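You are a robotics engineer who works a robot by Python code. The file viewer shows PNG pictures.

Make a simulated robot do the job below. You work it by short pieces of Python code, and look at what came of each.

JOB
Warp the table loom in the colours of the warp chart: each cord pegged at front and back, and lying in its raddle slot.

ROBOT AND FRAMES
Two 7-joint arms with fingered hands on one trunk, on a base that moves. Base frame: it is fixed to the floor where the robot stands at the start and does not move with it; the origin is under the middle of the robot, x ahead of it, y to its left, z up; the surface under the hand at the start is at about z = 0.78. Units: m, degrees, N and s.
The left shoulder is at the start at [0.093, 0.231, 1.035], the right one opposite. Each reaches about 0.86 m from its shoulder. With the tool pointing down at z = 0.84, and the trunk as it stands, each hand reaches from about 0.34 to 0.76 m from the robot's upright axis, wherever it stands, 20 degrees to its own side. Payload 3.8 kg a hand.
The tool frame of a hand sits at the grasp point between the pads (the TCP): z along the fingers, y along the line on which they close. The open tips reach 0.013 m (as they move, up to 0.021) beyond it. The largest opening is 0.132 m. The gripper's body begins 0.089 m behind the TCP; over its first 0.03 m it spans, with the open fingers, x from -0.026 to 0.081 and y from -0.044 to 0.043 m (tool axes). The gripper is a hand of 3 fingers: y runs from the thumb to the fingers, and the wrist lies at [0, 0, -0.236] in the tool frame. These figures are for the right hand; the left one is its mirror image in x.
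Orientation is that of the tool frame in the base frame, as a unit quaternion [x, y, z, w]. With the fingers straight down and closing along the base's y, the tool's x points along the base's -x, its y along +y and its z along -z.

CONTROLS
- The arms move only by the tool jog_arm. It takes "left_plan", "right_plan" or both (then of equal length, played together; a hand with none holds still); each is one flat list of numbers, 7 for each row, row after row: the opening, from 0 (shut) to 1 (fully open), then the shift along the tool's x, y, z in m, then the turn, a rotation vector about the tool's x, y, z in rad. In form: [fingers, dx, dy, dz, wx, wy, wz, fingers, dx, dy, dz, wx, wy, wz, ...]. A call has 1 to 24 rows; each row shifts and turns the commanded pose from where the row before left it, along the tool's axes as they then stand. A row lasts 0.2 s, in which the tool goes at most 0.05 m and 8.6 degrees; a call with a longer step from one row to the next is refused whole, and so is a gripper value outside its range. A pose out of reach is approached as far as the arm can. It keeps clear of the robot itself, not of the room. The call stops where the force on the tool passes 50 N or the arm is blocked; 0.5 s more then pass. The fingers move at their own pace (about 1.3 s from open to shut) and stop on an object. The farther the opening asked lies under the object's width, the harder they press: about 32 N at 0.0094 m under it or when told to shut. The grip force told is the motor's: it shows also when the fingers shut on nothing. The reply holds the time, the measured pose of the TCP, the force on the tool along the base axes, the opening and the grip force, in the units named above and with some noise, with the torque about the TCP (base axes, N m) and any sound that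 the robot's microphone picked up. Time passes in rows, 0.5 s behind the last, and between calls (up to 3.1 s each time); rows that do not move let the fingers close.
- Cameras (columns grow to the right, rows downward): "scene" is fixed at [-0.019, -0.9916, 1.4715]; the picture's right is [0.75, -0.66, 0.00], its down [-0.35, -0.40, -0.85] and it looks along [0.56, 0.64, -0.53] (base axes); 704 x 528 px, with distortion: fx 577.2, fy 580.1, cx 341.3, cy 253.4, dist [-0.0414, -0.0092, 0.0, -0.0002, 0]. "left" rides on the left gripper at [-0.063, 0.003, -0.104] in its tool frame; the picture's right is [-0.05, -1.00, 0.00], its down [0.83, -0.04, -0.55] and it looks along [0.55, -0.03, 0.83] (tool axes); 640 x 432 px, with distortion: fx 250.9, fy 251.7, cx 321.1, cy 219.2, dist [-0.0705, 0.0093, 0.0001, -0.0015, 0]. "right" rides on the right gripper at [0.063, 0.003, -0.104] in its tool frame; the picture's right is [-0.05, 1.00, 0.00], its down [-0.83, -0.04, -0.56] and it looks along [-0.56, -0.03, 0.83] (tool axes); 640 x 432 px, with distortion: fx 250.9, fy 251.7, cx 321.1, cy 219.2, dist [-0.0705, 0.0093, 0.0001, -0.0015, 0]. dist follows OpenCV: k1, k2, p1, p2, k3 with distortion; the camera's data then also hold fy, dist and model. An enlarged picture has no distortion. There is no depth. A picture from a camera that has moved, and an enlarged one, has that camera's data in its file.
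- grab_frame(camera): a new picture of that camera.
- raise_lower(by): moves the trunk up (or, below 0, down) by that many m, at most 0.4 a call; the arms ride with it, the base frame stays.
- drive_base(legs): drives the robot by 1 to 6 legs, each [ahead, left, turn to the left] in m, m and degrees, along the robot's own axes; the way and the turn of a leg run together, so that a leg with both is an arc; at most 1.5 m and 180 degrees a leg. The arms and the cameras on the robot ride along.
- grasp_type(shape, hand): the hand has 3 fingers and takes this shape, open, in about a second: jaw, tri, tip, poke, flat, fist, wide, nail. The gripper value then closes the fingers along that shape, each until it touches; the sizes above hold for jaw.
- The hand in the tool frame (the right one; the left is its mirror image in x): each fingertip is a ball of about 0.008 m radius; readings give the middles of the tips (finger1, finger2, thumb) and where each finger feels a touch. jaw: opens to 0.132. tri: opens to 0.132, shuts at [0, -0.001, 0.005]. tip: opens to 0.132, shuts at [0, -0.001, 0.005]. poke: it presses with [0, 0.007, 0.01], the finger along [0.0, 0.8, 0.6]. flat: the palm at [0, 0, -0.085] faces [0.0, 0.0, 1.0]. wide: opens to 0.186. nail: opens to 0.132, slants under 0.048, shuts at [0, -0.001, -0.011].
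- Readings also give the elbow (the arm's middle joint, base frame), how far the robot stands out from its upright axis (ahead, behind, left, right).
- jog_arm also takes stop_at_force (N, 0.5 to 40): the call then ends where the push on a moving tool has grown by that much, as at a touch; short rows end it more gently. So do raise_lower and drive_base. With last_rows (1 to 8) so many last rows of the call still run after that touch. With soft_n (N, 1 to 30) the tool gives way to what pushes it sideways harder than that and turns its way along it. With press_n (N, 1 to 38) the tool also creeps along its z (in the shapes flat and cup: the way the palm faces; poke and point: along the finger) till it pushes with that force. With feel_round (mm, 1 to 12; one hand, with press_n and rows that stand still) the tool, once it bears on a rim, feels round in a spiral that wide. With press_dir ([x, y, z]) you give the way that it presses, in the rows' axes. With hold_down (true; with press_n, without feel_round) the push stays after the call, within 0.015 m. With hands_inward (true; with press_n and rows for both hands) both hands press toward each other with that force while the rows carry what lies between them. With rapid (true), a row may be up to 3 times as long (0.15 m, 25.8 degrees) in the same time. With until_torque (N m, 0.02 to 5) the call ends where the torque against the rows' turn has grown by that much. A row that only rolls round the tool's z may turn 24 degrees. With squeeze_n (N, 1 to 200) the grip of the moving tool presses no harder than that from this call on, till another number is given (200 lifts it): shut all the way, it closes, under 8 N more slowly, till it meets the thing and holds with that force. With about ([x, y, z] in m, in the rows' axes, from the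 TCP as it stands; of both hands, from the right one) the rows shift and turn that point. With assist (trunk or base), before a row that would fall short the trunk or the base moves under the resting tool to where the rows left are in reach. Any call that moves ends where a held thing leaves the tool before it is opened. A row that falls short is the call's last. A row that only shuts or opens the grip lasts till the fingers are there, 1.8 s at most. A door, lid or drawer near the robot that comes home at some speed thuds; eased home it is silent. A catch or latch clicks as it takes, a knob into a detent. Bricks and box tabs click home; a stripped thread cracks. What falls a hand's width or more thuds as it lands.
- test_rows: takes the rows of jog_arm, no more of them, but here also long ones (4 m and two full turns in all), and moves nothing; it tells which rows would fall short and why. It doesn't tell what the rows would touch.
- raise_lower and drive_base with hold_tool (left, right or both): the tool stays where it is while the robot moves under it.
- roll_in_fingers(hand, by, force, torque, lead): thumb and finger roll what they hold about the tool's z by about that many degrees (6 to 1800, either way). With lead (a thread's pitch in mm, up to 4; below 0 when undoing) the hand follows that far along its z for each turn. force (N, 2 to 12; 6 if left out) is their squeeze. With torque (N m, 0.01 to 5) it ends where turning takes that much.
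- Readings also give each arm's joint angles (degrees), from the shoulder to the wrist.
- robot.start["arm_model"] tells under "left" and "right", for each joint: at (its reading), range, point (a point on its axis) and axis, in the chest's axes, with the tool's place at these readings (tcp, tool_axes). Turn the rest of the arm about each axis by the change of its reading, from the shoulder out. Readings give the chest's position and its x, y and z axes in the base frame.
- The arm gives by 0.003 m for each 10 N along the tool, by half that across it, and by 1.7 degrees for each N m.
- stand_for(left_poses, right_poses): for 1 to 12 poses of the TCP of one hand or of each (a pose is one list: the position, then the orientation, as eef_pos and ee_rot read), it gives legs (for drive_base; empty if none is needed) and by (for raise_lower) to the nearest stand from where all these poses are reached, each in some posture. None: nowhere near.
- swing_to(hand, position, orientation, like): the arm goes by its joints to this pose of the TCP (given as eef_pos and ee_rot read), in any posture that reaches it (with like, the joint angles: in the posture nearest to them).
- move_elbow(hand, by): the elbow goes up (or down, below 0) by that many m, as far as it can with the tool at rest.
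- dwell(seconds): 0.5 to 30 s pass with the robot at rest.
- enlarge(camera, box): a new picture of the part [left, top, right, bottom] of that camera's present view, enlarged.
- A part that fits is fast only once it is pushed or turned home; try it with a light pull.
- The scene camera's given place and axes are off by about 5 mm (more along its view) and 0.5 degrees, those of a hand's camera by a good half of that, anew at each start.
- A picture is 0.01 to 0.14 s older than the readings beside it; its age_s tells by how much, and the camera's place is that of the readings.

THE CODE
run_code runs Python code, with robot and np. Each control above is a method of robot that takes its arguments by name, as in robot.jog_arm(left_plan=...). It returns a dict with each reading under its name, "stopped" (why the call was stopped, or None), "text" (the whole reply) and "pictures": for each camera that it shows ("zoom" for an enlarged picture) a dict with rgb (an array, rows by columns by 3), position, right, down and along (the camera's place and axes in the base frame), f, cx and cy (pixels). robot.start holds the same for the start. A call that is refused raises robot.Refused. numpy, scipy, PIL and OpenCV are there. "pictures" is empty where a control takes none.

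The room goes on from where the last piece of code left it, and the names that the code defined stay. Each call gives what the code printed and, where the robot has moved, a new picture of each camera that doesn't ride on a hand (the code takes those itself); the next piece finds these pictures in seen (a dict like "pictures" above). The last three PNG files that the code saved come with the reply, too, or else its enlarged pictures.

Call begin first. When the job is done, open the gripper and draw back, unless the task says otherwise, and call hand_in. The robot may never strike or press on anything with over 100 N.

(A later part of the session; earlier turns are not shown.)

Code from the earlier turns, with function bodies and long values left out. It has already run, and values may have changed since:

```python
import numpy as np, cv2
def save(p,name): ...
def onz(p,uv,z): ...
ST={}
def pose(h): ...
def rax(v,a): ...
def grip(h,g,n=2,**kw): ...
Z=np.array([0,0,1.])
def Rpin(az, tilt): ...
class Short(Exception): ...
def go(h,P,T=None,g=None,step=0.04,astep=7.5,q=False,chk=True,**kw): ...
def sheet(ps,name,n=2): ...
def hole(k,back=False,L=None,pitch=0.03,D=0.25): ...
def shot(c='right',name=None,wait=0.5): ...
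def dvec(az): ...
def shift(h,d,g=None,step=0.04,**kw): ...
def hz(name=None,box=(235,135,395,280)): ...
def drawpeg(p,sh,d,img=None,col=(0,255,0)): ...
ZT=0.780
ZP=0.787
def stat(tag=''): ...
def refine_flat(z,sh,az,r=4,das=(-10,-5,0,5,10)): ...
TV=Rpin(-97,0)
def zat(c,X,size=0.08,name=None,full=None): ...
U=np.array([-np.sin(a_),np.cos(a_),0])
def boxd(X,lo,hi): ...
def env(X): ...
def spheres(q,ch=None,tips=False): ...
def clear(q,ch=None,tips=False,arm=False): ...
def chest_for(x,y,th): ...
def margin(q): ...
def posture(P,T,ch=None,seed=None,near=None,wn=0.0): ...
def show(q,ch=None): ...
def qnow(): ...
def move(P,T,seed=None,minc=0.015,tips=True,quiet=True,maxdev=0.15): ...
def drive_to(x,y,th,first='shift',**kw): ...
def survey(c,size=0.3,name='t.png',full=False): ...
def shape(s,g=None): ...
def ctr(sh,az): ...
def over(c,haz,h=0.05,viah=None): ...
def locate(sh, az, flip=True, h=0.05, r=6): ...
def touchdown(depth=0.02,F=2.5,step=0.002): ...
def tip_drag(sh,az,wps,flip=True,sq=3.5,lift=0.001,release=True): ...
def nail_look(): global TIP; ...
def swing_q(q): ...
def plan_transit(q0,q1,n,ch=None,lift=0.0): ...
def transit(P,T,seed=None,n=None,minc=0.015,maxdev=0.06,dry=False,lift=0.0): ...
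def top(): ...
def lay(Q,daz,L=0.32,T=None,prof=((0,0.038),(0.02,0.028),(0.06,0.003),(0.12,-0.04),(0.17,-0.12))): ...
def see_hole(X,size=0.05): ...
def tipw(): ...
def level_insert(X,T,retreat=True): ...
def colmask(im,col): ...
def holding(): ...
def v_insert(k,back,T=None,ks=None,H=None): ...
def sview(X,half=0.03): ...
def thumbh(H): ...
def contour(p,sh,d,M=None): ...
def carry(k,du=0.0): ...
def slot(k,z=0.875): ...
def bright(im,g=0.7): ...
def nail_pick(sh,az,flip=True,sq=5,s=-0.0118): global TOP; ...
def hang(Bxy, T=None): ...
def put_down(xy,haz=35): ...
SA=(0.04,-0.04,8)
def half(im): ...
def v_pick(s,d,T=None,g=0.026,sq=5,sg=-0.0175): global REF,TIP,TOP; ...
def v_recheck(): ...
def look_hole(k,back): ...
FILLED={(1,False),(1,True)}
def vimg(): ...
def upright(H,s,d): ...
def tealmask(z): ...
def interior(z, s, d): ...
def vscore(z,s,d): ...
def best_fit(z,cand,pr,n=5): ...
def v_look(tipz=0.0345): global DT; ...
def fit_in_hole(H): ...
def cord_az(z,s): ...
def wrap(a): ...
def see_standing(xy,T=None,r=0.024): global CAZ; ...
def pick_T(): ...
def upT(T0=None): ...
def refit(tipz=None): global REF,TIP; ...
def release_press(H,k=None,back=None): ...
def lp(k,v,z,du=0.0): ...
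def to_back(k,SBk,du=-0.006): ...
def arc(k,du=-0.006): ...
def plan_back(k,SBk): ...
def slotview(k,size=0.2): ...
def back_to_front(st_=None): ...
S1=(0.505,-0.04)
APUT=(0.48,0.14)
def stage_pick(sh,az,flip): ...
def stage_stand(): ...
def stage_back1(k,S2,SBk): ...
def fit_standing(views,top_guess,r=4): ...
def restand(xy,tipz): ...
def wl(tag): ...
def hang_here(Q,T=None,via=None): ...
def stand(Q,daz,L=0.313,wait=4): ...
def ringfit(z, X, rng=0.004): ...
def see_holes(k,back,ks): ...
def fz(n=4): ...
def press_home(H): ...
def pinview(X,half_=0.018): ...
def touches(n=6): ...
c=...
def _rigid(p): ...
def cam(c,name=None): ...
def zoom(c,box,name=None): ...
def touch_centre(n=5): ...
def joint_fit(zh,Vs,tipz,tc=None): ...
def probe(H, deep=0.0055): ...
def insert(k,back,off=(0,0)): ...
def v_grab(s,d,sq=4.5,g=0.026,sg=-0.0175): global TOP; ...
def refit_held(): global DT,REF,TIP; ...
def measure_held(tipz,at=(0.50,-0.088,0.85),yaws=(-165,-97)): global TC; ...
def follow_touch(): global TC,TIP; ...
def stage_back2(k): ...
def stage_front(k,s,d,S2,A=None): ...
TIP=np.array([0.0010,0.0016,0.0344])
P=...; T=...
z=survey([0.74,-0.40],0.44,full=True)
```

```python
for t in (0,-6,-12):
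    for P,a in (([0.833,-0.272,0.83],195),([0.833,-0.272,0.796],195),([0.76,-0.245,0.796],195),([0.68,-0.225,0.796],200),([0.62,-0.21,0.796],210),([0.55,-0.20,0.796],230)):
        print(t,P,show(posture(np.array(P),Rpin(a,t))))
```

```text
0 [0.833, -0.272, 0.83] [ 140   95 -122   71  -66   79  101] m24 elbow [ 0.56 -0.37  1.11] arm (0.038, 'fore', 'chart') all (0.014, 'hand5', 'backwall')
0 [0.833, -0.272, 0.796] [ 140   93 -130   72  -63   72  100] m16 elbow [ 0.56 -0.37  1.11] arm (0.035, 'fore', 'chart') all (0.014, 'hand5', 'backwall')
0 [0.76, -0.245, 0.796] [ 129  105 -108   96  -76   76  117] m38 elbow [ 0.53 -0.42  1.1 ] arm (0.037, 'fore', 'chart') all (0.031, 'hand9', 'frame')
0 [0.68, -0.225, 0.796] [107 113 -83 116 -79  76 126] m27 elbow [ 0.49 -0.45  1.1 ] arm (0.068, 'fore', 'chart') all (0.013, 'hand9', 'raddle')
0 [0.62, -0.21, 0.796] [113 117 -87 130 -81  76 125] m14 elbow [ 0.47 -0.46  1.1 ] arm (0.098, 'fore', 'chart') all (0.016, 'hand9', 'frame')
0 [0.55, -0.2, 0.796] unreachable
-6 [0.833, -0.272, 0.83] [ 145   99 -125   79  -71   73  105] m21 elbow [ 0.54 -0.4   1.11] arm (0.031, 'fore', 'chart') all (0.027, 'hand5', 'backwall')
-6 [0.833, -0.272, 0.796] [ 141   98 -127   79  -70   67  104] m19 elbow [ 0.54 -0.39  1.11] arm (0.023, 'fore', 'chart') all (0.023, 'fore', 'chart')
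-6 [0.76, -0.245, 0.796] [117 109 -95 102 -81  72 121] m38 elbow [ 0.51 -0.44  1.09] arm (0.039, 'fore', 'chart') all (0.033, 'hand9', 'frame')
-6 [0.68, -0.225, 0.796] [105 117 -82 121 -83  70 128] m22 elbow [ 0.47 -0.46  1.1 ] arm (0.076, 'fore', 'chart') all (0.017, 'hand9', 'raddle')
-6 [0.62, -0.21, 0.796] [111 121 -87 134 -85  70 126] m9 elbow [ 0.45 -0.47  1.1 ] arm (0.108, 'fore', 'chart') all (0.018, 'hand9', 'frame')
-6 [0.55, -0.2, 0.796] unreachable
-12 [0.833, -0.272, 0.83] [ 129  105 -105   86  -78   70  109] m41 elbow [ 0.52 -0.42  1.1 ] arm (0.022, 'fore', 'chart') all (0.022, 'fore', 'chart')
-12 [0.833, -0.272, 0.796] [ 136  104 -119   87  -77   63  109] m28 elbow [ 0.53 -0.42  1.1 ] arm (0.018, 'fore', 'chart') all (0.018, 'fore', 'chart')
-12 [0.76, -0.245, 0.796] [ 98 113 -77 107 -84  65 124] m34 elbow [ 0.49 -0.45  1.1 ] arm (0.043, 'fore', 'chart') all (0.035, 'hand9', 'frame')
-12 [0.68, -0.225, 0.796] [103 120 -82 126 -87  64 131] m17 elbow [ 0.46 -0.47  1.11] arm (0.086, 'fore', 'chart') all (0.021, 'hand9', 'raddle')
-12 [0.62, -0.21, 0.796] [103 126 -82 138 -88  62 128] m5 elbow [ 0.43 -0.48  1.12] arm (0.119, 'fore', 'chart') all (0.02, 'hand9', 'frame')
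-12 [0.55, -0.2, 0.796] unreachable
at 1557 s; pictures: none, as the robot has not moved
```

```python
print({k:ST[k] for k in ST if 'stands' in k or 'robot' in k})
for st_ in ((0.105,-0.04,20),(0.105,-0.04,36),(0.105,-0.04,44),(0.105,-0.01,28),(0.105,-0.01,36)):
    ch=chest_for(*st_)
    for P,T in (([0.833,-0.272,0.796],Rpin(195,-3)),([0.80,-0.33,0.796],Rpin(-60,10)),([0.815,-0.47,0.796],Rpin(-80,45)),([0.80,-0.55,0.796],Rpin(-80,55))):
        print(st_,P,show(posture(np.array(P),T,ch),ch))
```

```text
{'robot x, y, heading': [0.1046, -0.0388, 28.0], 'stands out': [0.543, 0.287, 0.302, 0.599]}
(0.105, -0.04, 20) [0.833, -0.272, 0.796] [ 139   80 -131   68  -57   67   99] m16 elbow [ 0.55 -0.37  1.12] arm (0.037, 'fore', 'chart') all (0.021, 'hand5', 'backwall')
(0.105, -0.04, 20) [0.8, -0.33, 0.796] [ 143   89 -130   82  -76   70    4] m16 elbow [ 0.52 -0.41  1.12] arm (0.019, 'fore', 'chart') all (0.019, 'fore', 'chart')
(0.105, -0.04, 20) [0.815, -0.47, 0.796] [ 138   84 -139   78 -102   77   33] m7 elbow [ 0.54 -0.39  1.11] arm (0.011, 'fore', 'chart') all (0.002, 'hand10', 'backwall')
(0.105, -0.04, 20) [0.8, -0.55, 0.796] [ 137   88 -144   79 -114   75   36] m3 elbow [ 0.53 -0.41  1.1 ] arm (-0.03, 'fore', 'chart') all (-0.03, 'fore', 'chart')
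(0.105, -0.04, 36) [0.833, -0.272, 0.796] [107 111 -91  81 -72  74 103] m35 elbow [ 0.55 -0.39  1.09] arm (0.021, 'fore', 'chart') all (0.02, 'hand5', 'backwall')
(0.105, -0.04, 36) [0.8, -0.33, 0.796] [ 49 123 -49  91 -68  63   0] m23 elbow [ 0.52 -0.39  1.15] arm (0.032, 'fore', 'chart') all (0.032, 'fore', 'chart')
(0.105, -0.04, 36) [0.815, -0.47, 0.796] [  42  117  -47   88 -104   76   33] m30 elbow [ 0.54 -0.39  1.11] arm (0.012, 'fore', 'chart') all (0.002, 'hand10', 'backwall')
(0.105, -0.04, 36) [0.8, -0.55, 0.796] [  36  119  -55   87 -111   69   38] m27 elbow [ 0.54 -0.39  1.12] arm (-0.018, 'fore', 'chart') all (-0.018, 'fore', 'chart')
(0.105, -0.04, 44) [0.833, -0.272, 0.796] [ 46 127 -58  83 -44  57  90] m19 elbow [ 0.56 -0.32  1.16] arm (0.069, 'fore', 'chart') all (0.02, 'hand5', 'backwall')
(0.105, -0.04, 44) [0.8, -0.33, 0.796] [ 49 134 -68  93 -53  51 -11] m12 elbow [ 0.53 -0.33  1.19] arm (0.061, 'fore', 'chart') all (0.037, 'hand10', 'backwall')
(0.105, -0.04, 44) [0.815, -0.47, 0.796] [ 33 128 -62  90 -91  57  35] m19 elbow [ 0.56 -0.31  1.16] arm (0.048, 'fore', 'chart') all (0.002, 'hand10', 'backwall')
(0.105, -0.04, 44) [0.8, -0.55, 0.796] [  30  126  -70   89 -102   52   43] m20 elbow [ 0.57 -0.32  1.15] arm (0.014, 'fore', 'chart') all (0.01, 'hand10', 'backwall')
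(0.105, -0.01, 28) [0.833, -0.272, 0.796] [ 136   99 -122   74  -68   72   99] m24 elbow [ 0.54 -0.37  1.1 ] arm (0.035, 'fore', 'chart') all (0.02, 'hand5', 'backwall')
(0.105, -0.01, 28) [0.8, -0.33, 0.796] [ 128  109 -110   86  -84   76    1] m36 elbow [ 0.51 -0.41  1.09] arm (0.019, 'fore', 'chart') all (0.019, 'fore', 'chart')
(0.105, -0.01, 28) [0.815, -0.47, 0.796] [ 127  104 -123   82 -113   81   28] m24 elbow [ 0.53 -0.39  1.09] arm (0.009, 'fore', 'chart') all (0.002, 'hand10', 'backwall')
(0.105, -0.01, 28) [0.8, -0.55, 0.796] [ 133  107 -138   81 -123   76   31] m8 elbow [ 0.51 -0.41  1.08] arm (-0.027, 'fore', 'chart') all (-0.027, 'fore', 'chart')
(0.105, -0.01, 36) [0.833, -0.272, 0.796] [ 76 114 -65  79 -67  72  98] m33 elbow [ 0.54 -0.36  1.1 ] arm (0.037, 'fore', 'chart') all (0.02, 'hand5', 'backwall')
(0.105, -0.01, 36) [0.8, -0.33, 0.796] [ 48 125 -52  89 -63  60  -7] m21 elbow [ 0.52 -0.36  1.15] arm (0.046, 'fore', 'chart') all (0.037, 'hand10', 'backwall')
(0.105, -0.01, 36) [0.815, -0.47, 0.796] [  39  119  -50   85 -102   70   31] m28 elbow [ 0.54 -0.36  1.12] arm (0.028, 'fore', 'chart') all (0.002, 'hand10', 'backwall')
(0.105, -0.01, 36) [0.8, -0.55, 0.796] [  35  120  -58   84 -109   63   36] m27 elbow [ 0.54 -0.36  1.12] arm (-0.005, 'fore', 'chart') all (-0.005, 'fore', 'chart')
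at 1557 s; pictures: none, as the robot has not moved
```

```python
def guard(minc=0.010,arm=False):
    c=clear(qnow(),arm=arm)
    if c[0]<minc: print(show(qnow()));raise Short('clearance')
def gpath(wps,minc=0.010,arm=False,**kw):
    for P,T in wps:
        go('right',P,T,q=True,**kw);guard(minc,arm)
shape('tip',0.3)
T=Rpin(195,-4)
transit([0.79,-0.26,0.88],T)
gpath([([0.825,-0.272,0.835],T)],step=0.015)
print(show(qnow()))
sh=np.array([0.8435,-0.269,ZP]);A=shot();z=zat('right',ctr(sh,15),0.075,None,A)
sh,az,sc=refine_flat(z,sh,15,7,(-12,-8,-4,0,4,8,12));print(sh,az,sc);save(drawpeg(z,sh,dvec(az),bright(z['rgb'])),'a.png')
```

```text
[ 135  100 -112   79  -73   78  105] m34 elbow [ 0.54 -0.4   1.1 ] arm (0.028, 'fore', 'chart') all (0.028, 'fore', 'chart')
[ 0.8407 -0.2705  0.787 ] 16.13976934193465 1.0
at 1562 s; pictures: scene, a.png
```

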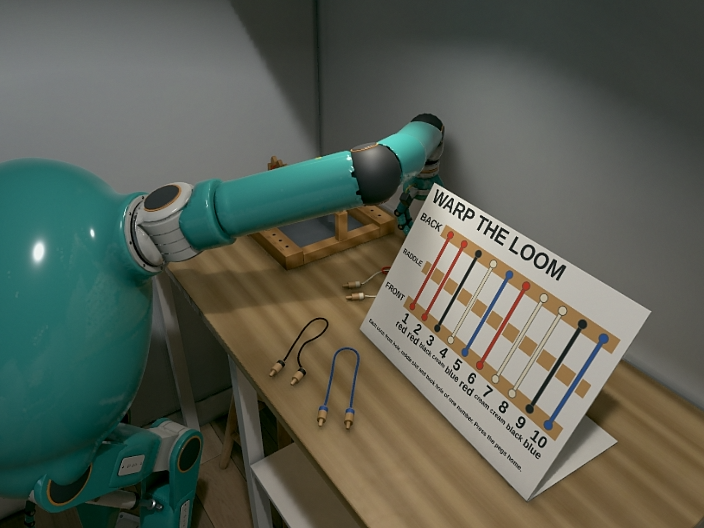

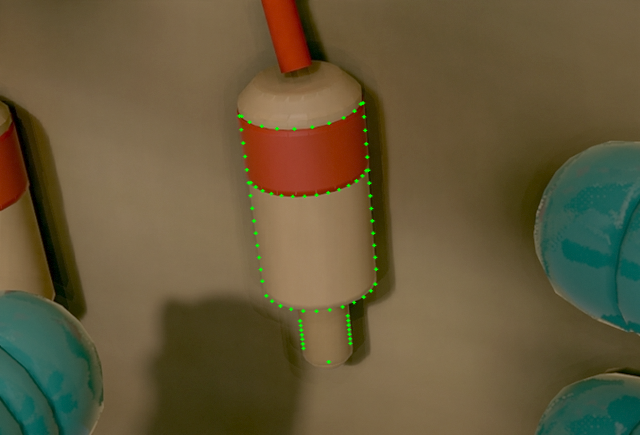

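```python
def rl(a,flip=True,tilt=0): return rax(dvec(a+180*flip),2.0)@Rpin(a+180*flip,tilt)
def pinch(sh,az,flip=True,tilt=0,sq=3.5):
    shape('tip',0.16);c=ctr(sh,az)
    go('right',[c[0],c[1],ZT+0.027],rl(az,flip,tilt),q=True,step=0.02);guard(0.008)
    touchdown(0.016);z0=pose('right')[0][2]
    if z0>ZT+0.018:
        stat('early touch');shift('right',[0,0,0.02]);raise Short('tips stopped high')
    shift('right',[0,0,0.0005]);grip('right',0.0,squeeze_n=sq);stat('pinch');shift('right',[0,0,0.001])
def drag(wps,flip=True,tilt=0,minc=0.008):
    # heights are kept by relative moves, corrected only when clearly off
    for w in wps:
        z=pose('right')[0][2];zt=ZT+0.0162
        go('right',[w[0],w[1],z+0.5*(zt-z)],rl(w[2],flip,w[3] if len(w)>3 else tilt),step=0.008,astep=5,q=True,chk=False,stop_at_force=8);guard(minc,True)
        if ST['stopped']: raise Short(ST['stopped'])
    stat('dragged')
pinch(sh,az,tilt=-3)
drag([(0.80,-0.255,30),(0.75,-0.24,50),(0.69,-0.228,70)])
save(bright(shot()['rgb']),'a.png');print(show(qnow()))
```

```text
pinch p [ 0.829  -0.2719  0.7965] F [1.5, 0.8, 2.3] w 0.0071 gf 3.5 tipz [0.0089 0.0106 0.0131] touch [[0.0132, 0.0082, 0.008], [-0.0108, 0.0059, 0.0065], [0.0003, -0.0067, 0.0064]] 
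dragged p [ 0.6924 -0.2277  0.7962] F [1.7, 0.6, 4.5] w 0.0061 gf 3.7 tipz [0.0107 0.0109 0.0125] touch [[0.0123, 0.0048, 0.0081], [-0.0113, 0.0045, 0.008], [-0.0002, -0.0079, 0.0071]] 
[ 130  113 -106  116  -83   77   76] m28 elbow [ 0.49 -0.45  1.09] arm (0.066, 'fore', 'chart') all (0.027, 'hand5', 'raddle')
at 1576 s; pictures: scene, a.png
```

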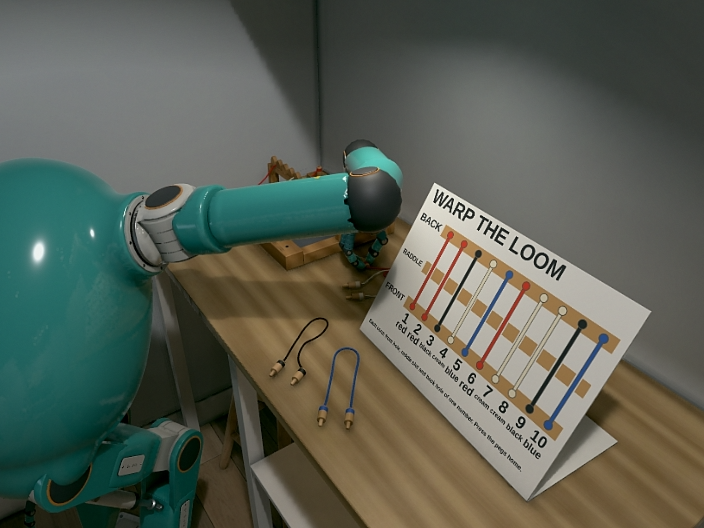

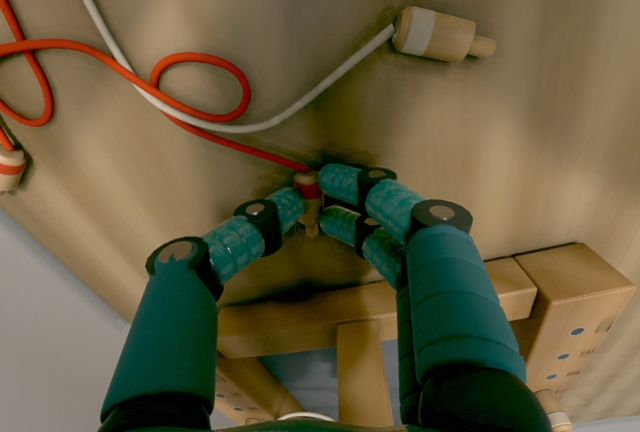

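```python
shift('right',[0,0,0.0008])
drive_to(0.03,-0.06,5,first='shift',hold_tool='right');stat('drove');print(show(qnow()))
drag([(0.62,-0.215,85),(0.55,-0.20,95),(0.49,-0.19,110)])
a=bright(shot()['rgb']);c=zat('scene',np.array([0.62,-0.25,0.79]),0.3);sheet([a,bright(c['rgb'])],'a.png');print(show(qnow()))
```

```text
base [0.0311, -0.0603, 5.6] chest z 1.0109
drove p [ 0.6908 -0.2243  0.7971] F [-1.2, -0.7, 3.9] w 0.006 gf 2.9 tipz [0.0117 0.0119 0.0139] touch [[0.0116, 0.0052, 0.0076], [-0.011, 0.0045, 0.008], [0.0002, -0.0072, 0.0073]] 
[ 130   60 -104   73  -71   75   62] m39 elbow [ 0.45 -0.39  1.09] arm (0.096, 'fore', 'chart') all (0.023, 'hand5', 'raddle')
right t 1585.2 p [ 0.6407 -0.2162  0.8021] z [ 0.047 -0.002 -0.999] y [-0.989  0.144 -0.046] F [0.8, -0.5, 2.5] w 0.004 gf 3.7 q [132.5, 66.6, -103.4, 89.9, -74.7, 73.2, 61.2] stop stopped in row 8 (right hand): the held thing left the tool; the commanded pose is now the measured one
Traceback (most recent call last):
  File "code160", line 3, in <module>
    drag([(0.62,-0.215,85),(0.55,-0.20,95),(0.49,-0.19,110)])
    ~~~~^^^^^^^^^^^^^^^^^^^^^^^^^^^^^^^^^^^^^^^^^^^^^^^^^^^^^
  File "code159", line 14, in drag
    if ST['stopped']: raise Short(ST['stopped'])
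                      ^^^^^^^^^^^^^^^^^^^^^^^^^^
Short: stopped in row 8 (right hand): the held thing left the tool; the commanded pose is now the measured one
at 1585 s; pictures: scene
```

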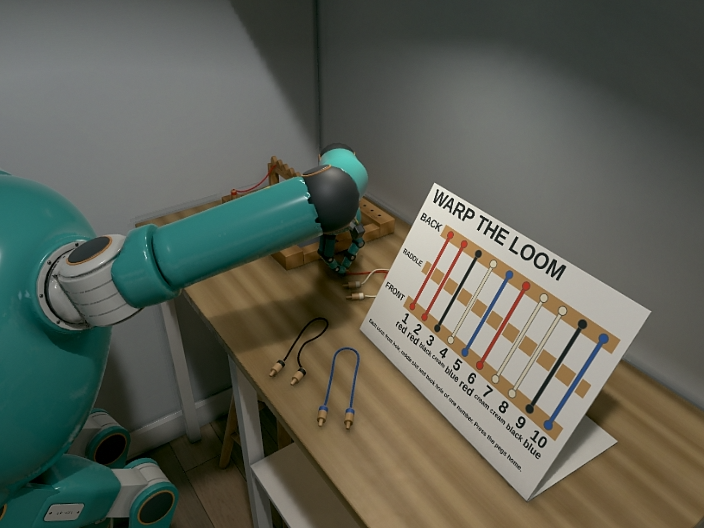

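```python
grip('right',0.2);shift('right',[0,0,0.04],step=0.015);grip('right',0.9)
transit([0.66,-0.27,0.93],Rpin(-90,20))
z=survey([0.70,-0.30],0.36,full=True);save(bright(z['rgb']),'a.png')
```

```text
at 1590 s; pictures: scene, t.png, a.png
```

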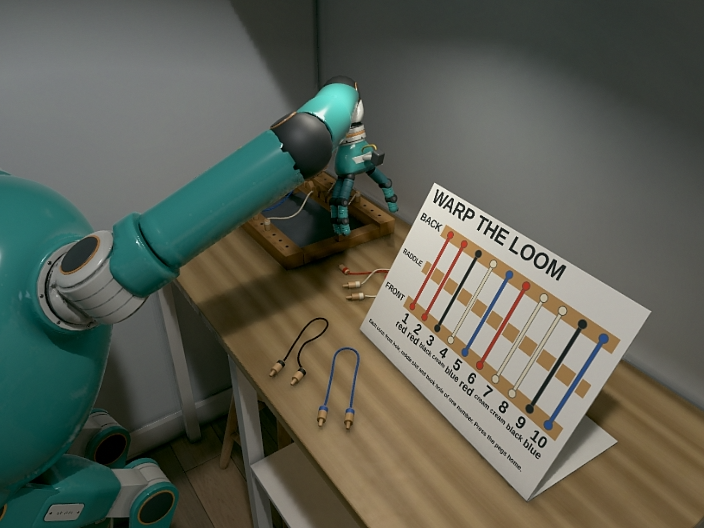

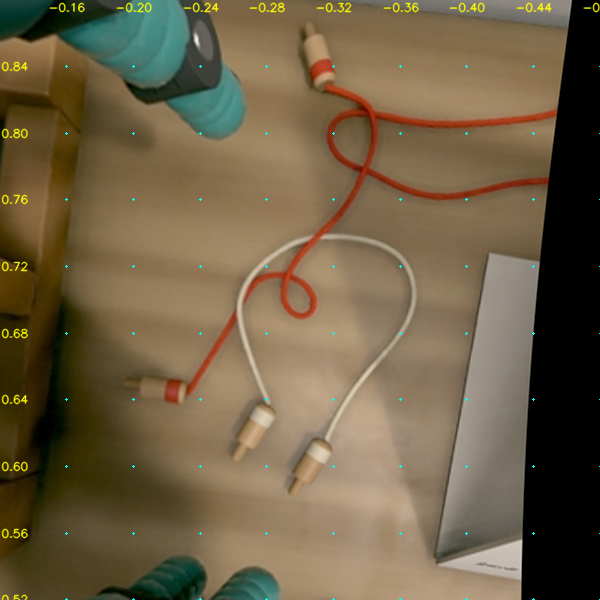

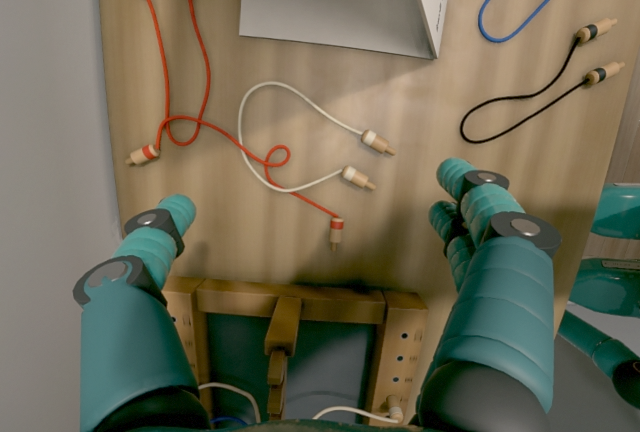

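```python
shape('tip',0.35);sh,az,sc,im=locate([0.648,-0.206],85,flip=True)
pinch(sh,az,sq=3)
drag([(0.58,-0.21,100),(0.50,-0.20,120),(0.45,-0.15,115),(0.44,-0.11,100)])
grip('right',0.2);shift('right',[0,0,0.04],step=0.015);grip('right',0.9)
transit([0.58,-0.25,0.95],Rpin(-90,20))
z=survey([0.62,-0.25],0.44,full=True)
```

```text
peg [ 0.646  -0.2059] 80.4 0.97
pinch p [ 0.6426 -0.2184  0.7964] F [-0.5, -1.5, 0.3] w 0.0093 gf 3.3 tipz [0.0111 0.0104 0.0129] touch [[0.0109, 0.006, 0.0059], [-0.011, 0.0062, 0.0057], [0.0, -0.0074, 0.0064]] 
dragged p [ 0.4402 -0.1121  0.7969] F [0.2, -0.7, 2.9] w 0.0089 gf 3.9 tipz [0.0116 0.0117 0.0145] touch [[0.0107, 0.0057, 0.0077], [-0.012, 0.0045, 0.0068], [0.0009, -0.0058, 0.007]]
at 1620 s; pictures: scene, t.png
```

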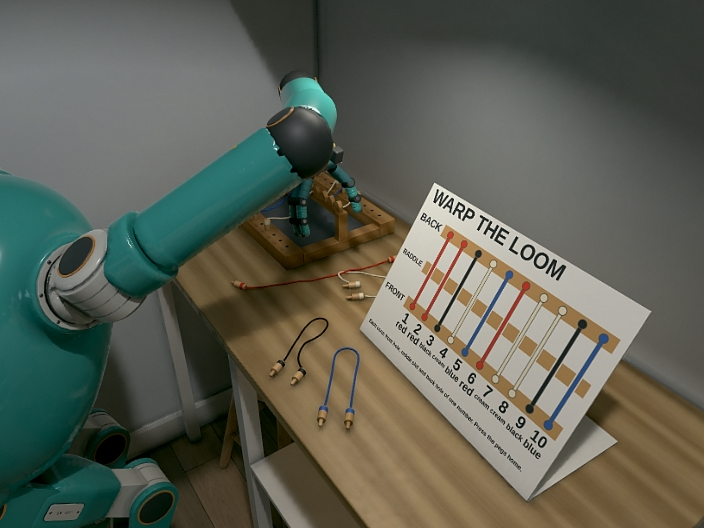

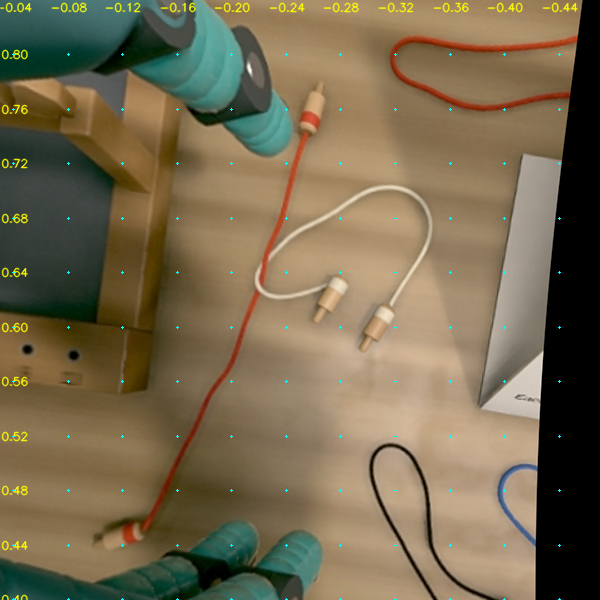

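```python
shape('tip',0.35);sh,az,sc,im=locate([0.444,-0.112],105,flip=True)
pinch(sh,az,sq=3)
drag([(0.425,-0.06,100),(0.425,0.0,90),(0.44,0.06,80),(0.46,0.10,85)])
grip('right',0.2);shift('right',[0,0,0.04],step=0.015);grip('right',0.9)
transit([0.52,-0.18,0.97],Rpin(-90,20))
z=survey([0.58,-0.16],0.44,full=True)
```

```text
peg [ 0.4428 -0.1084] 108.5 0.99
pinch p [ 0.444  -0.1207  0.7955] F [-0.2, 0.1, 0.5] w 0.0108 gf 2.9 tipz [0.0108 0.0102 0.0115] touch [[0.0107, 0.0059, 0.0073], [-0.0119, 0.0054, 0.0071], [0.0004, -0.0059, 0.0054]] 
dragged p [0.4615 0.0985 0.7977] F [-1.1, -2.1, 2.1] w 0.0094 gf 3.0 tipz [0.0127 0.0121 0.0145] touch [[0.0114, 0.0064, 0.0074], [-0.0101, 0.0064, 0.0077], [0.0002, -0.0068, 0.0069]]
at 1649 s; pictures: scene, t.png
```

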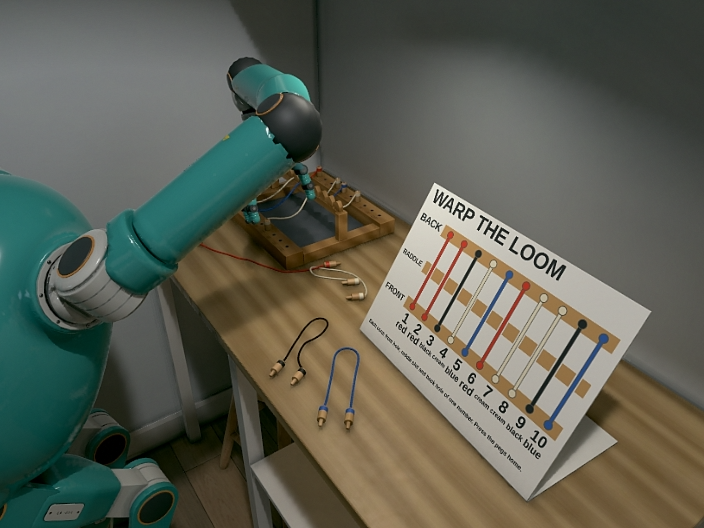

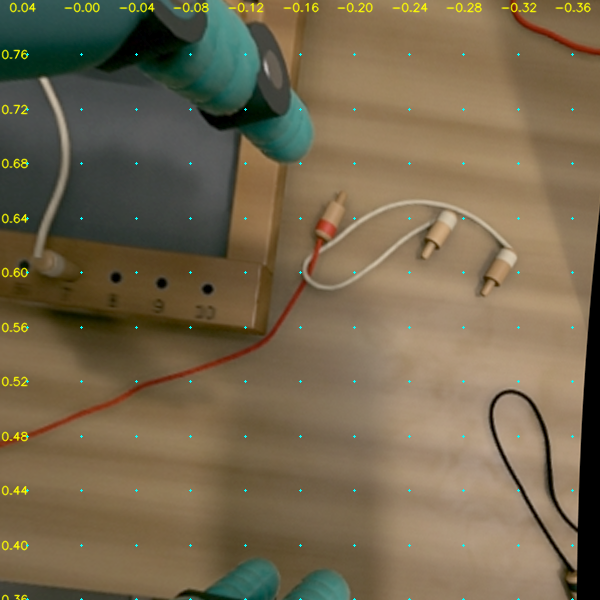

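```python
shape('tip',0.35);sh,az,sc,im=locate([0.462,0.111],85,flip=True)
print(show(posture(np.array([0.45,0.20,0.796]),rl(95))))
pinch(sh,az,sq=3)
drag([(0.455,0.15,90),(0.45,0.195,95)])
grip('right',0.2);shift('right',[0,0,0.04],step=0.015)
c=zat('scene',np.array([0.57,-0.17,0.79]),0.22);save(bright(c['rgb']),'a.png');CS=c
```

```text
peg [0.4647 0.1066] 85.6 0.97
[139   5 -91  62 -72  79  85] m27 elbow [ 0.41 -0.09  1.08] arm (0.087, 'fore', 'leftwall') all (0.033, 'hand5', 'leftwall')
pinch p [0.4642 0.0959 0.7948] F [0.5, 0.0, 0.6] w 0.0117 gf 3.1 tipz [0.0091 0.0095 0.011 ] touch [[0.0117, 0.0062, 0.0058], [-0.0111, 0.0064, 0.0059], [0.0002, -0.0071, 0.0057]] 
dragged p [0.4487 0.1948 0.7964] F [-0.3, -0.3, 0.6] w 0.0106 gf 2.9 tipz [0.0108 0.0111 0.0126] touch [[0.0118, 0.0054, 0.0066], [-0.0113, 0.0062, 0.0069], [0.0004, -0.007, 0.0062]]
at 1668 s; pictures: scene, a.png
```

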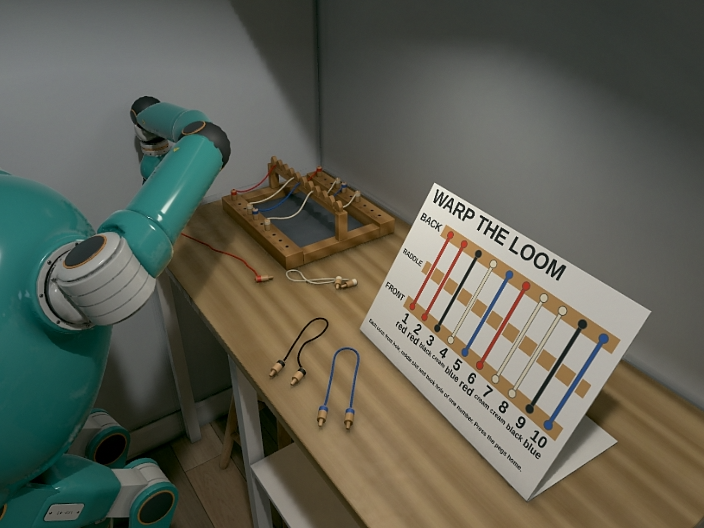

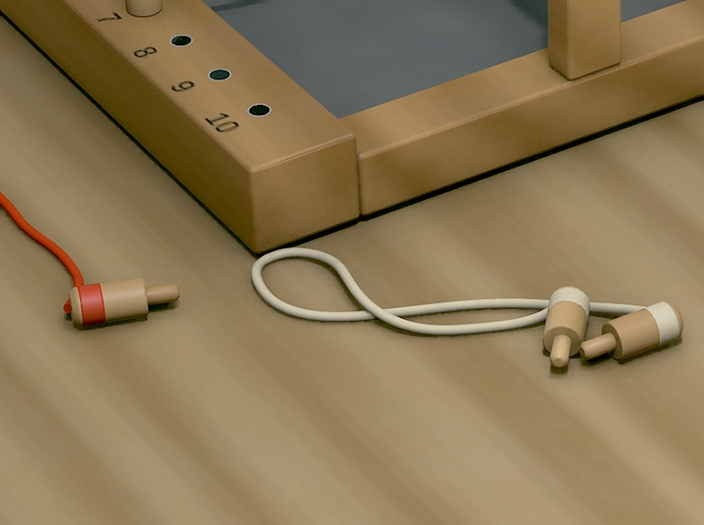

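```python
src='''
def stage1(sh,az,flip,via=None):
    shape('nail',0.3);sh,az,sc,im=locate(sh,az,flip=flip,h=0.04)
    if sc<0.55: save(im,'a.png');raise Short('poor peg fit')
    im=nail_pick(sh,az,flip=flip,sq=3);wl('picked')
    hang_here(S1,via=via)
    stand(S1,95,wait=5);put_down(APUT,-97)
    s,d,sc,im2=see_standing(S1,r=0.03)
    sheet([im,im2],'a.png')
    if sc<0.7 or d[2]>-0.995: raise Short('not standing')
    return s,d
def stage_back1(k,S2,SBk):
    s,d,sc,im=see_standing(S2,r=0.032)
    if sc<0.7 or d[2]>-0.995: save(im,'a.png');raise Short('not standing')
    save(v_grab(s,d),'v.png');to_back(k,SBk)
    o,im=v_recheck();sheet([slotview(k,0.22),im],'b.png')
'''
exec(src);open('lib30.py','w').write(src)
go('right',[0.45,0.12,0.88],TV,step=0.02,q=True)
drive_to(*SA,hold_tool='right')
s,d=stage1([0.448,0.206],95,True,via=(0.48,0.06))
```

```text
base [0.0389, -0.0399, 8.1] chest z 1.0114
peg [0.4508 0.2054] 92.1 0.96
nail [-0.5  0.3  1. ] [0.0078 0.0076 0.008 ] w 0.011 2.9 None
picked t 1686.9 w 0.011 gf 2.9 tips z [-0.0113, -0.0109, -0.0121]
up t 1688.6 w 0.011 gf 3.0 tips z [-0.0113, -0.0109, -0.0121]
tilted t 1690.6 w 0.011 gf 2.8 tips z [-0.0108, -0.0109, -0.0121]
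hanging t 1695.2 w 0.011 gf 3.3 tips z [-0.0108, -0.0109, -0.0121]
stood t 1709.4 w 0.011 gf 3.6 tips z [-0.0108, -0.0109, -0.0121]
standing [ 0.5059 -0.0393  0.792 ] [ 0.003  0.004 -1.   ] 0.97 cord az 92.0
at 1726 s; pictures: scene, a.png
```

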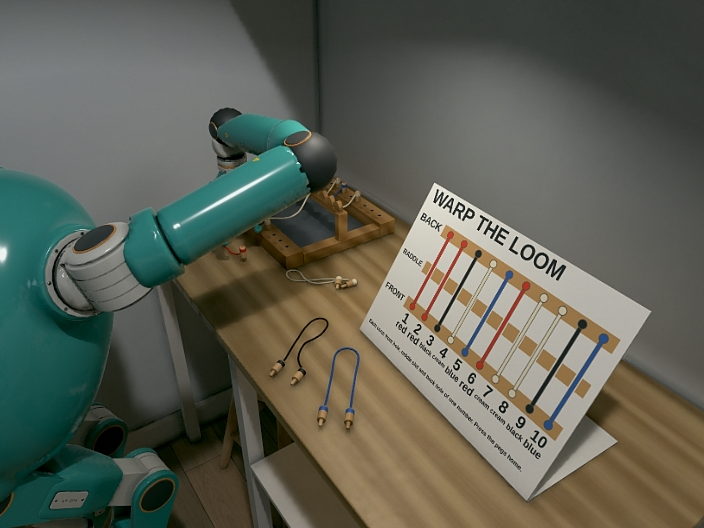

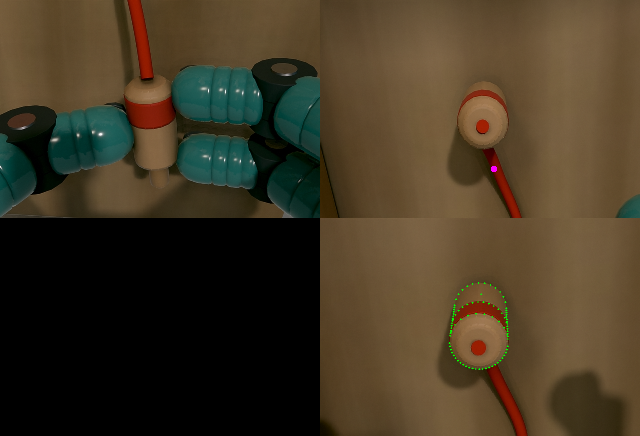

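```python
S2=(0.475,-0.11)
stage_front(6,s,d,S2)
```

```text
V 0.99 tz 0.0339 w [0.0056] gf 4.9
joint d [-0.014 -0.039  0.999] tip [0.0011 0.0025 0.0332] offs [2.2 1.  0.8 0.8]
  refit d [-0.009 -0.043  0.999] tip [0.0009 0.0023 0.0339] grip [1.1 3.6 4.5] touch [1.  3.6] offs [ 2.   0.3  0.7 -0.1]
stood t 1775.7 w 0.0052 gf 4.4 tips z [0.005, 0.0057, 0.0039]
touch moved [-0.8  0.3]
top shift px (0, -1, 0.96) w 0.0052
holes [(6, [-1.3, 0.2], 0.96), (8, [-1.8, -0.4], 0.97)]
holes [(8, [-0.8, -0.5], 0.96)]
rest [ 0.6 -1.4  5.5]
probe [0.0021] [([-1.2, -0.1, -1.0], [1.4, 0.5, 1.6], False), ([-1.4, -0.1, -4.3], [0.5, -0.6, 3.2], False)]
top shift px (1, 2, 0.96) w 0.0054
Traceback (most recent call last):
  File "code166", line 2, in <module>
    stage_front(6,s,d,S2)
    ~~~~~~~~~~~^^^^^^^^^^
Short: check the insertion
at 1790 s; pictures: scene, v.png, a.png
```

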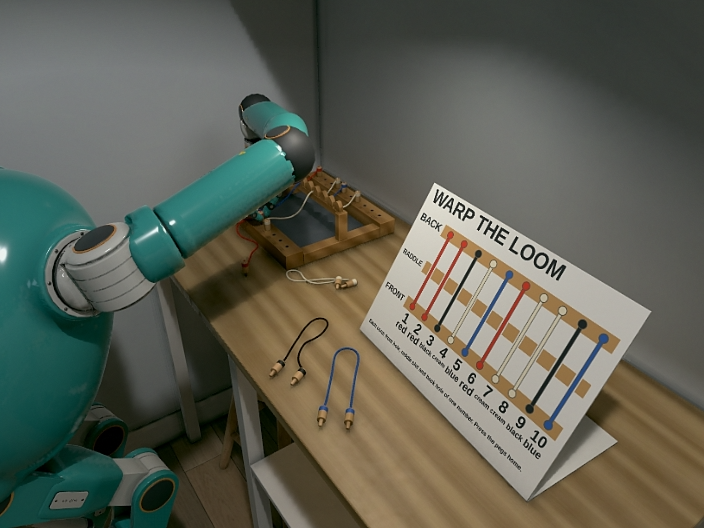

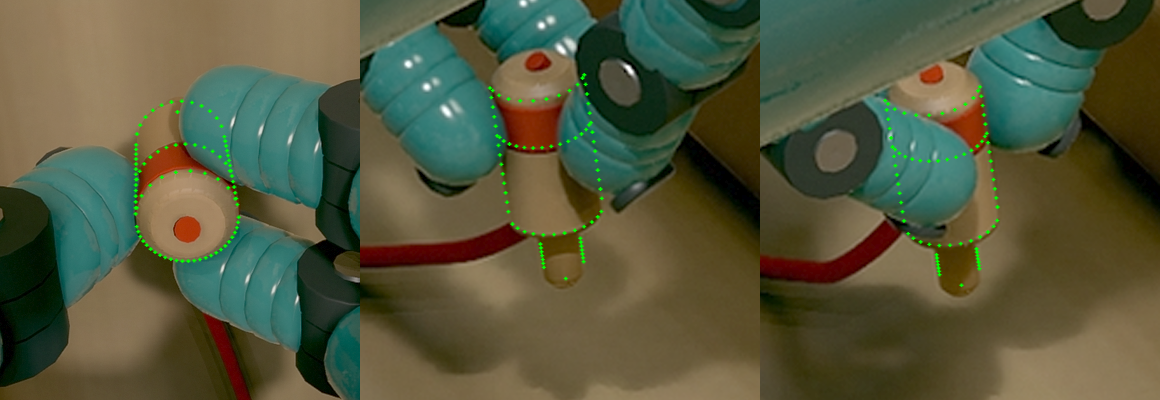

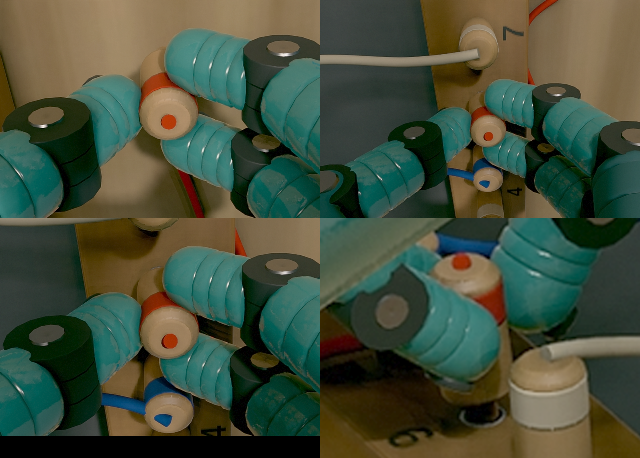

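```python
f=fz(4);print(f,(tipw()-HH)*1000)
save(pinview(HH,0.015),'a.png')
```

```text
[ 0.2 -0.2  2.7] [-1.364  -0.088  -4.2972]
at 1790 s; pictures: scene, a.png
```

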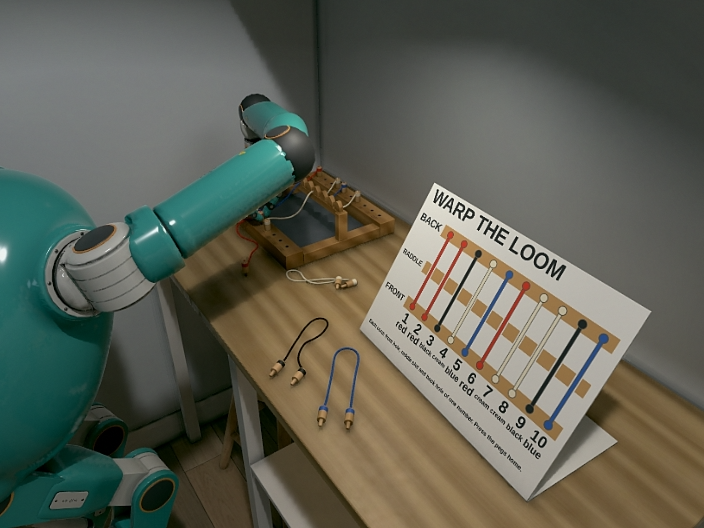

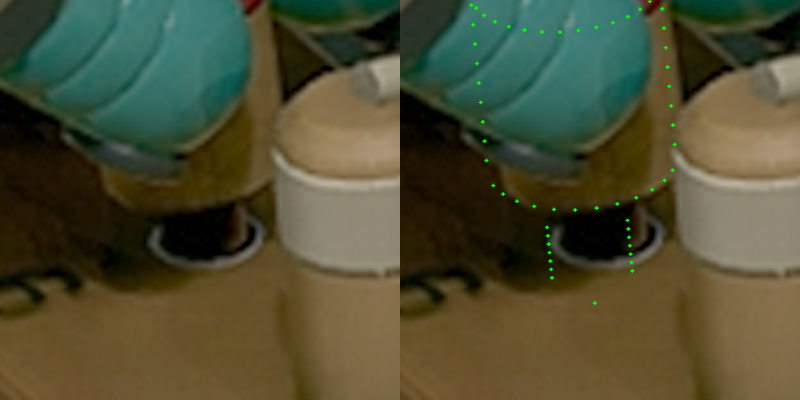

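```python
ok,im0=release_press(HH,6,False);print(ok);shift('right',[0,0,0.03])
c=zat('scene',np.array([0.50,-0.08,0.80]),0.2);CS=c;sheet([im0,bright(c['rgb'])],'a.png')
```

```text
press: touch 0.0315 end 0.0263 ['heard: snap'] [ 0.2  0.6 -0.3]
True
at 1803 s; pictures: scene, a.png
```

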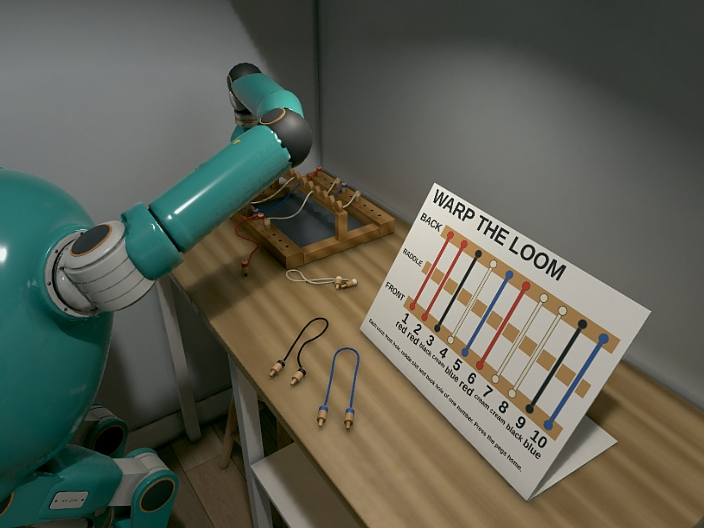

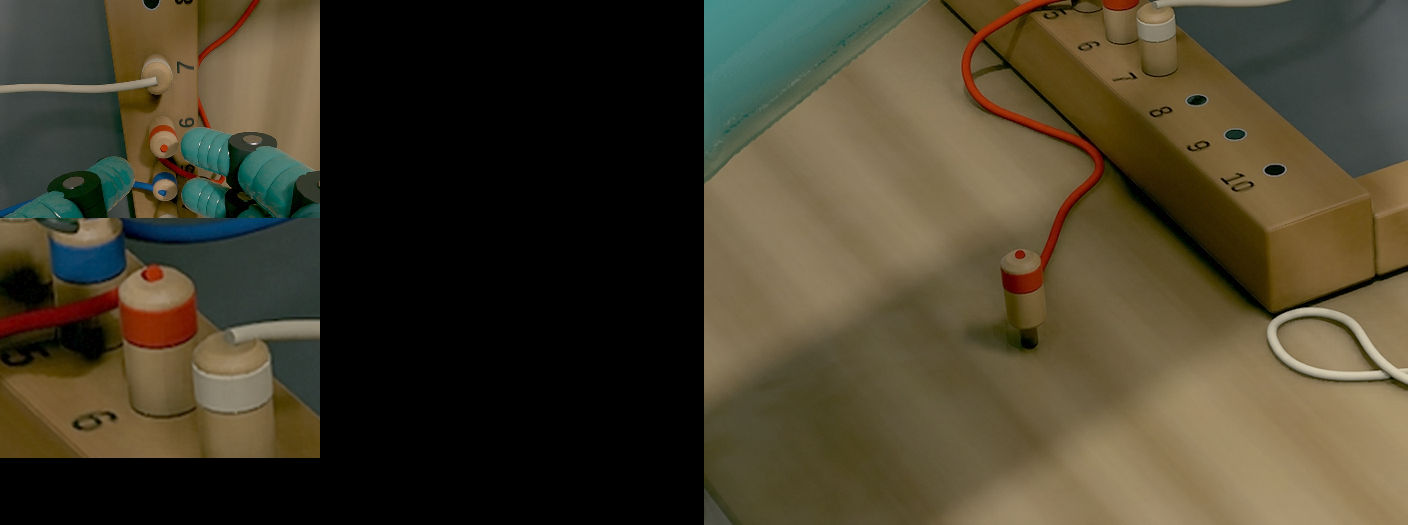

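```python
src='''
def follow_touch():
    global TIP,REF
    o,im=v_recheck()
    if max(abs(o[0]),abs(o[1]))>8: save(im,'a.png');raise Short('peg has shifted')
    TIP=TIP+0.7*np.array([-o[1]/7000,o[0]/8200,0]);REF=(REF[0],REF[1],hz(box=(262,150,372,260))['rgb'])
def insert(k,back,off=(0,0)):
    X=hole(k,back);T=upT();ks=[j for j in (k+1,k+2) if j<=10 and (j,back) not in FILLED]
    go('right',X-T@TIP+Z*0.035+U*0.006,T,step=0.012,q=True,stop_at_force=6);holding()
    go('right',X-T@TIP+Z*0.02+U*0.006,T,step=0.008,q=True,stop_at_force=6);holding()
    H=see_holes(k,back,[k]+ks[:1])
    if H is None:
        go('right',X-T@TIP+Z*0.028+U*0.010,T,step=0.012,q=True,stop_at_force=6);H=see_holes(k,back,[k]+ks[:1])
    if H is None: save(bright(hz(box=(200,60,440,300))['rgb']),'a.png');raise Short('no hole seen')
    if k+1 in ks:
        t=tipw()-H;shift('right',[-t[0],-t[1],0.005-t[2]],step=0.004,stop_at_force=4);holding()
        H1=see_holes(k,back,ks)
        if H1 is not None: H=H1;print('rest',((tipw()-H)*1000).round(1))
        else: H=tipw()-Z*0.005
    H=H+np.array([off[0],off[1],0])*1e-3
    dep,f,two=probe(H)
    o,im=v_recheck();b=bright(sview(X+Z*0.008)['rgb'])
    ok=max(abs(o[0]),abs(o[1]))<=4 and dep>0.0032 and two and f[2]<3.3
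    globals()['HH']=H
    return H,ok,[im,np.vstack([half(bright(hz(box=(235,100,395,280))['rgb'])),cv2.resize(b[:300],(320,240))])]
'''
exec(src);open('lib31.py','w').write(src)
xy=onz(CS,(1029-704,345),ZT)[:2];print(xy)
stage_back1(6,xy,(0.105,-0.04,32))
```

```text
[ 0.4785 -0.0907]
standing [ 0.4777 -0.0905  0.792 ] [ 0.006  0.006 -1.   ] 0.97 cord az 56.0
V 0.97 tz 0.0334 w [0.0073, 0.0073, 0.0073, 0.006] gf 3.3
joint d [ 0.038 -0.098  0.994] tip [0.0019 0.0007 0.0323] offs [ 1.5  1.6  1.5 -0.3]
  refit d [ 0.033 -0.106  0.994] tip [0.0012 0.0006 0.0331] grip [0.2 3.7 3.8] touch [-0.1  3.7] offs [ 0.9  0.9  1.6 -0.7]
base [0.0902, -0.0411, 29.0] chest z 1.0126
base [0.0991, -0.0394, 31.9] chest z 1.0118
[155  80 -86 114 -81 107 101] m7 elbow [ 0.58 -0.27  1.19] arm (0.069, 'fore', 'shelf') all (0.058, 'hand0', 'shelf')
[131  72 -89  59 -75  98  55] m17 elbow [ 0.62 -0.22  1.11] arm (0.07, 'fore', 'backwall') all (0.015, 'hand10', 'backwall')
top shift px (-2, 1, 0.69) w 0.0072
at 1851 s; pictures: scene, v.png, b.png
```

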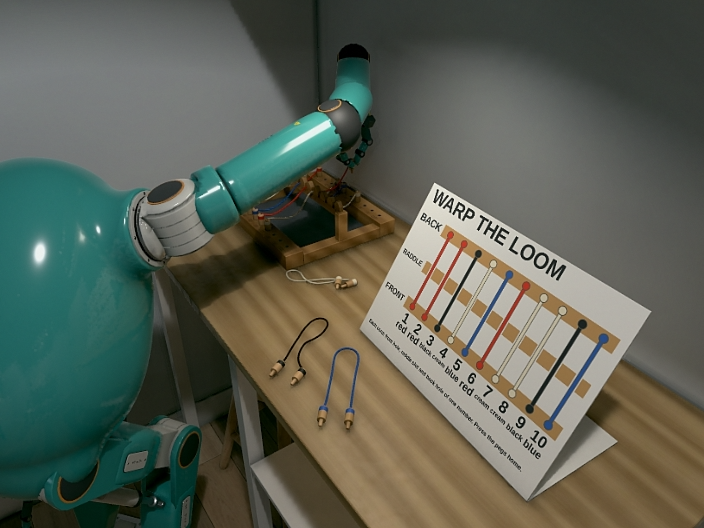

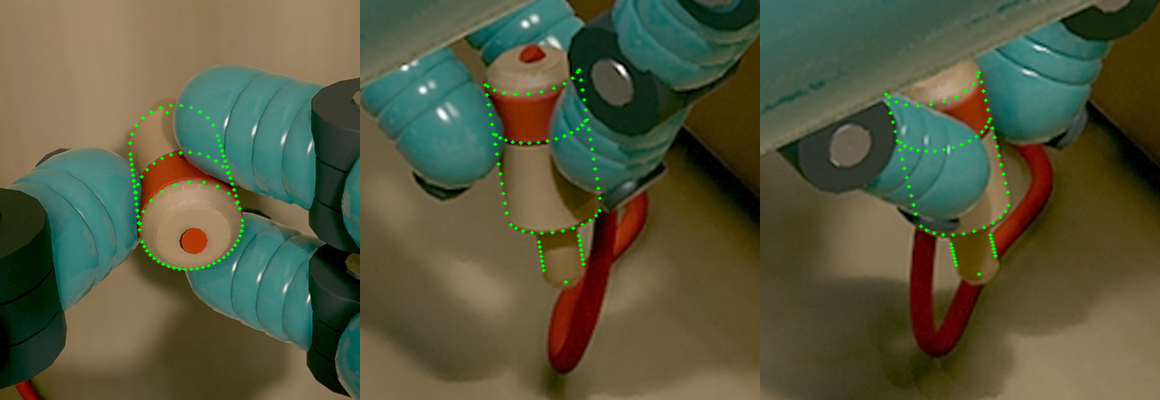

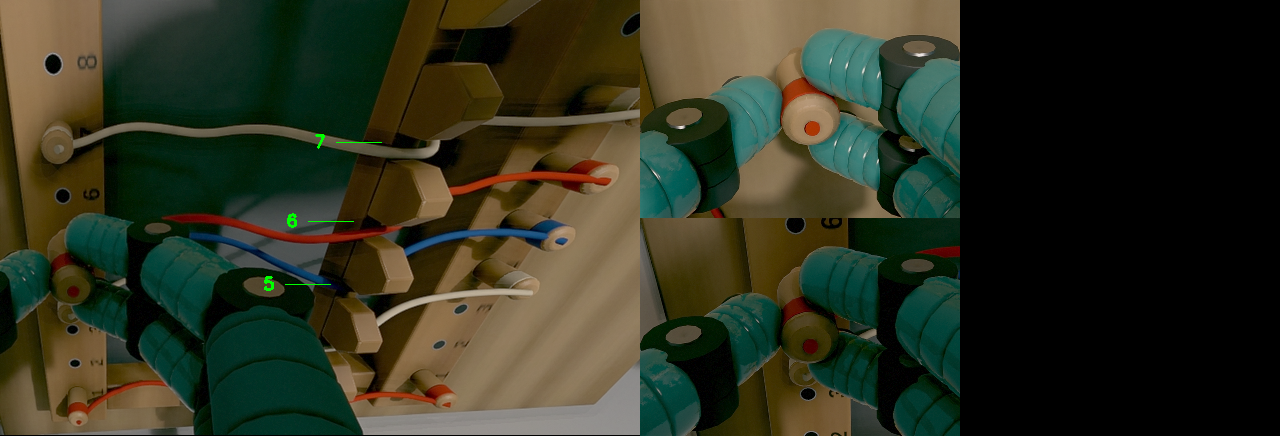

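```python
T=upT();q=posture(hole(6,True)-T@TIP,T,None,qnow());print(show(q))
S_,N_=spheres(q);print([(n,round(float(x),3)) for n,x in zip(N_,env(S_[:,:3])['backwall']-S_[:,3]) if x<0.045])
if clear(q)[0]>0.005: stage_back2(6)
```

```text
[ 135   68 -115   54  -55   84   47] m30 elbow [ 0.62 -0.2   1.11] arm (0.05, 'fore', 'backwall') all (0.006, 'hand10', 'backwall')
[('hand0', 0.012), ('hand1', 0.024), ('hand2', 0.03), ('hand4', 0.026), ('hand10', 0.006), ('hand13', 0.022)]
top shift px (-3, 1, 0.69) w 0.0072
holes [(6, [-0.9, 0.5], 0.97), (8, [-1.3, 0.3], 0.96)]
probe [0.0019] [([-1.4, 0.3, -2.5], [-0.6, 0.7, 0.7], False), ([-0.6, -1.4, -4.6], [0.4, 1.4, 1.7], False)]
top shift px (4, 4, 0.91) w 0.0074
press: touch 0.0335 end 0.0266 ['heard: snap'] [ 0.2 -0.4 -1.4]
at 1875 s; pictures: scene, a.png
```

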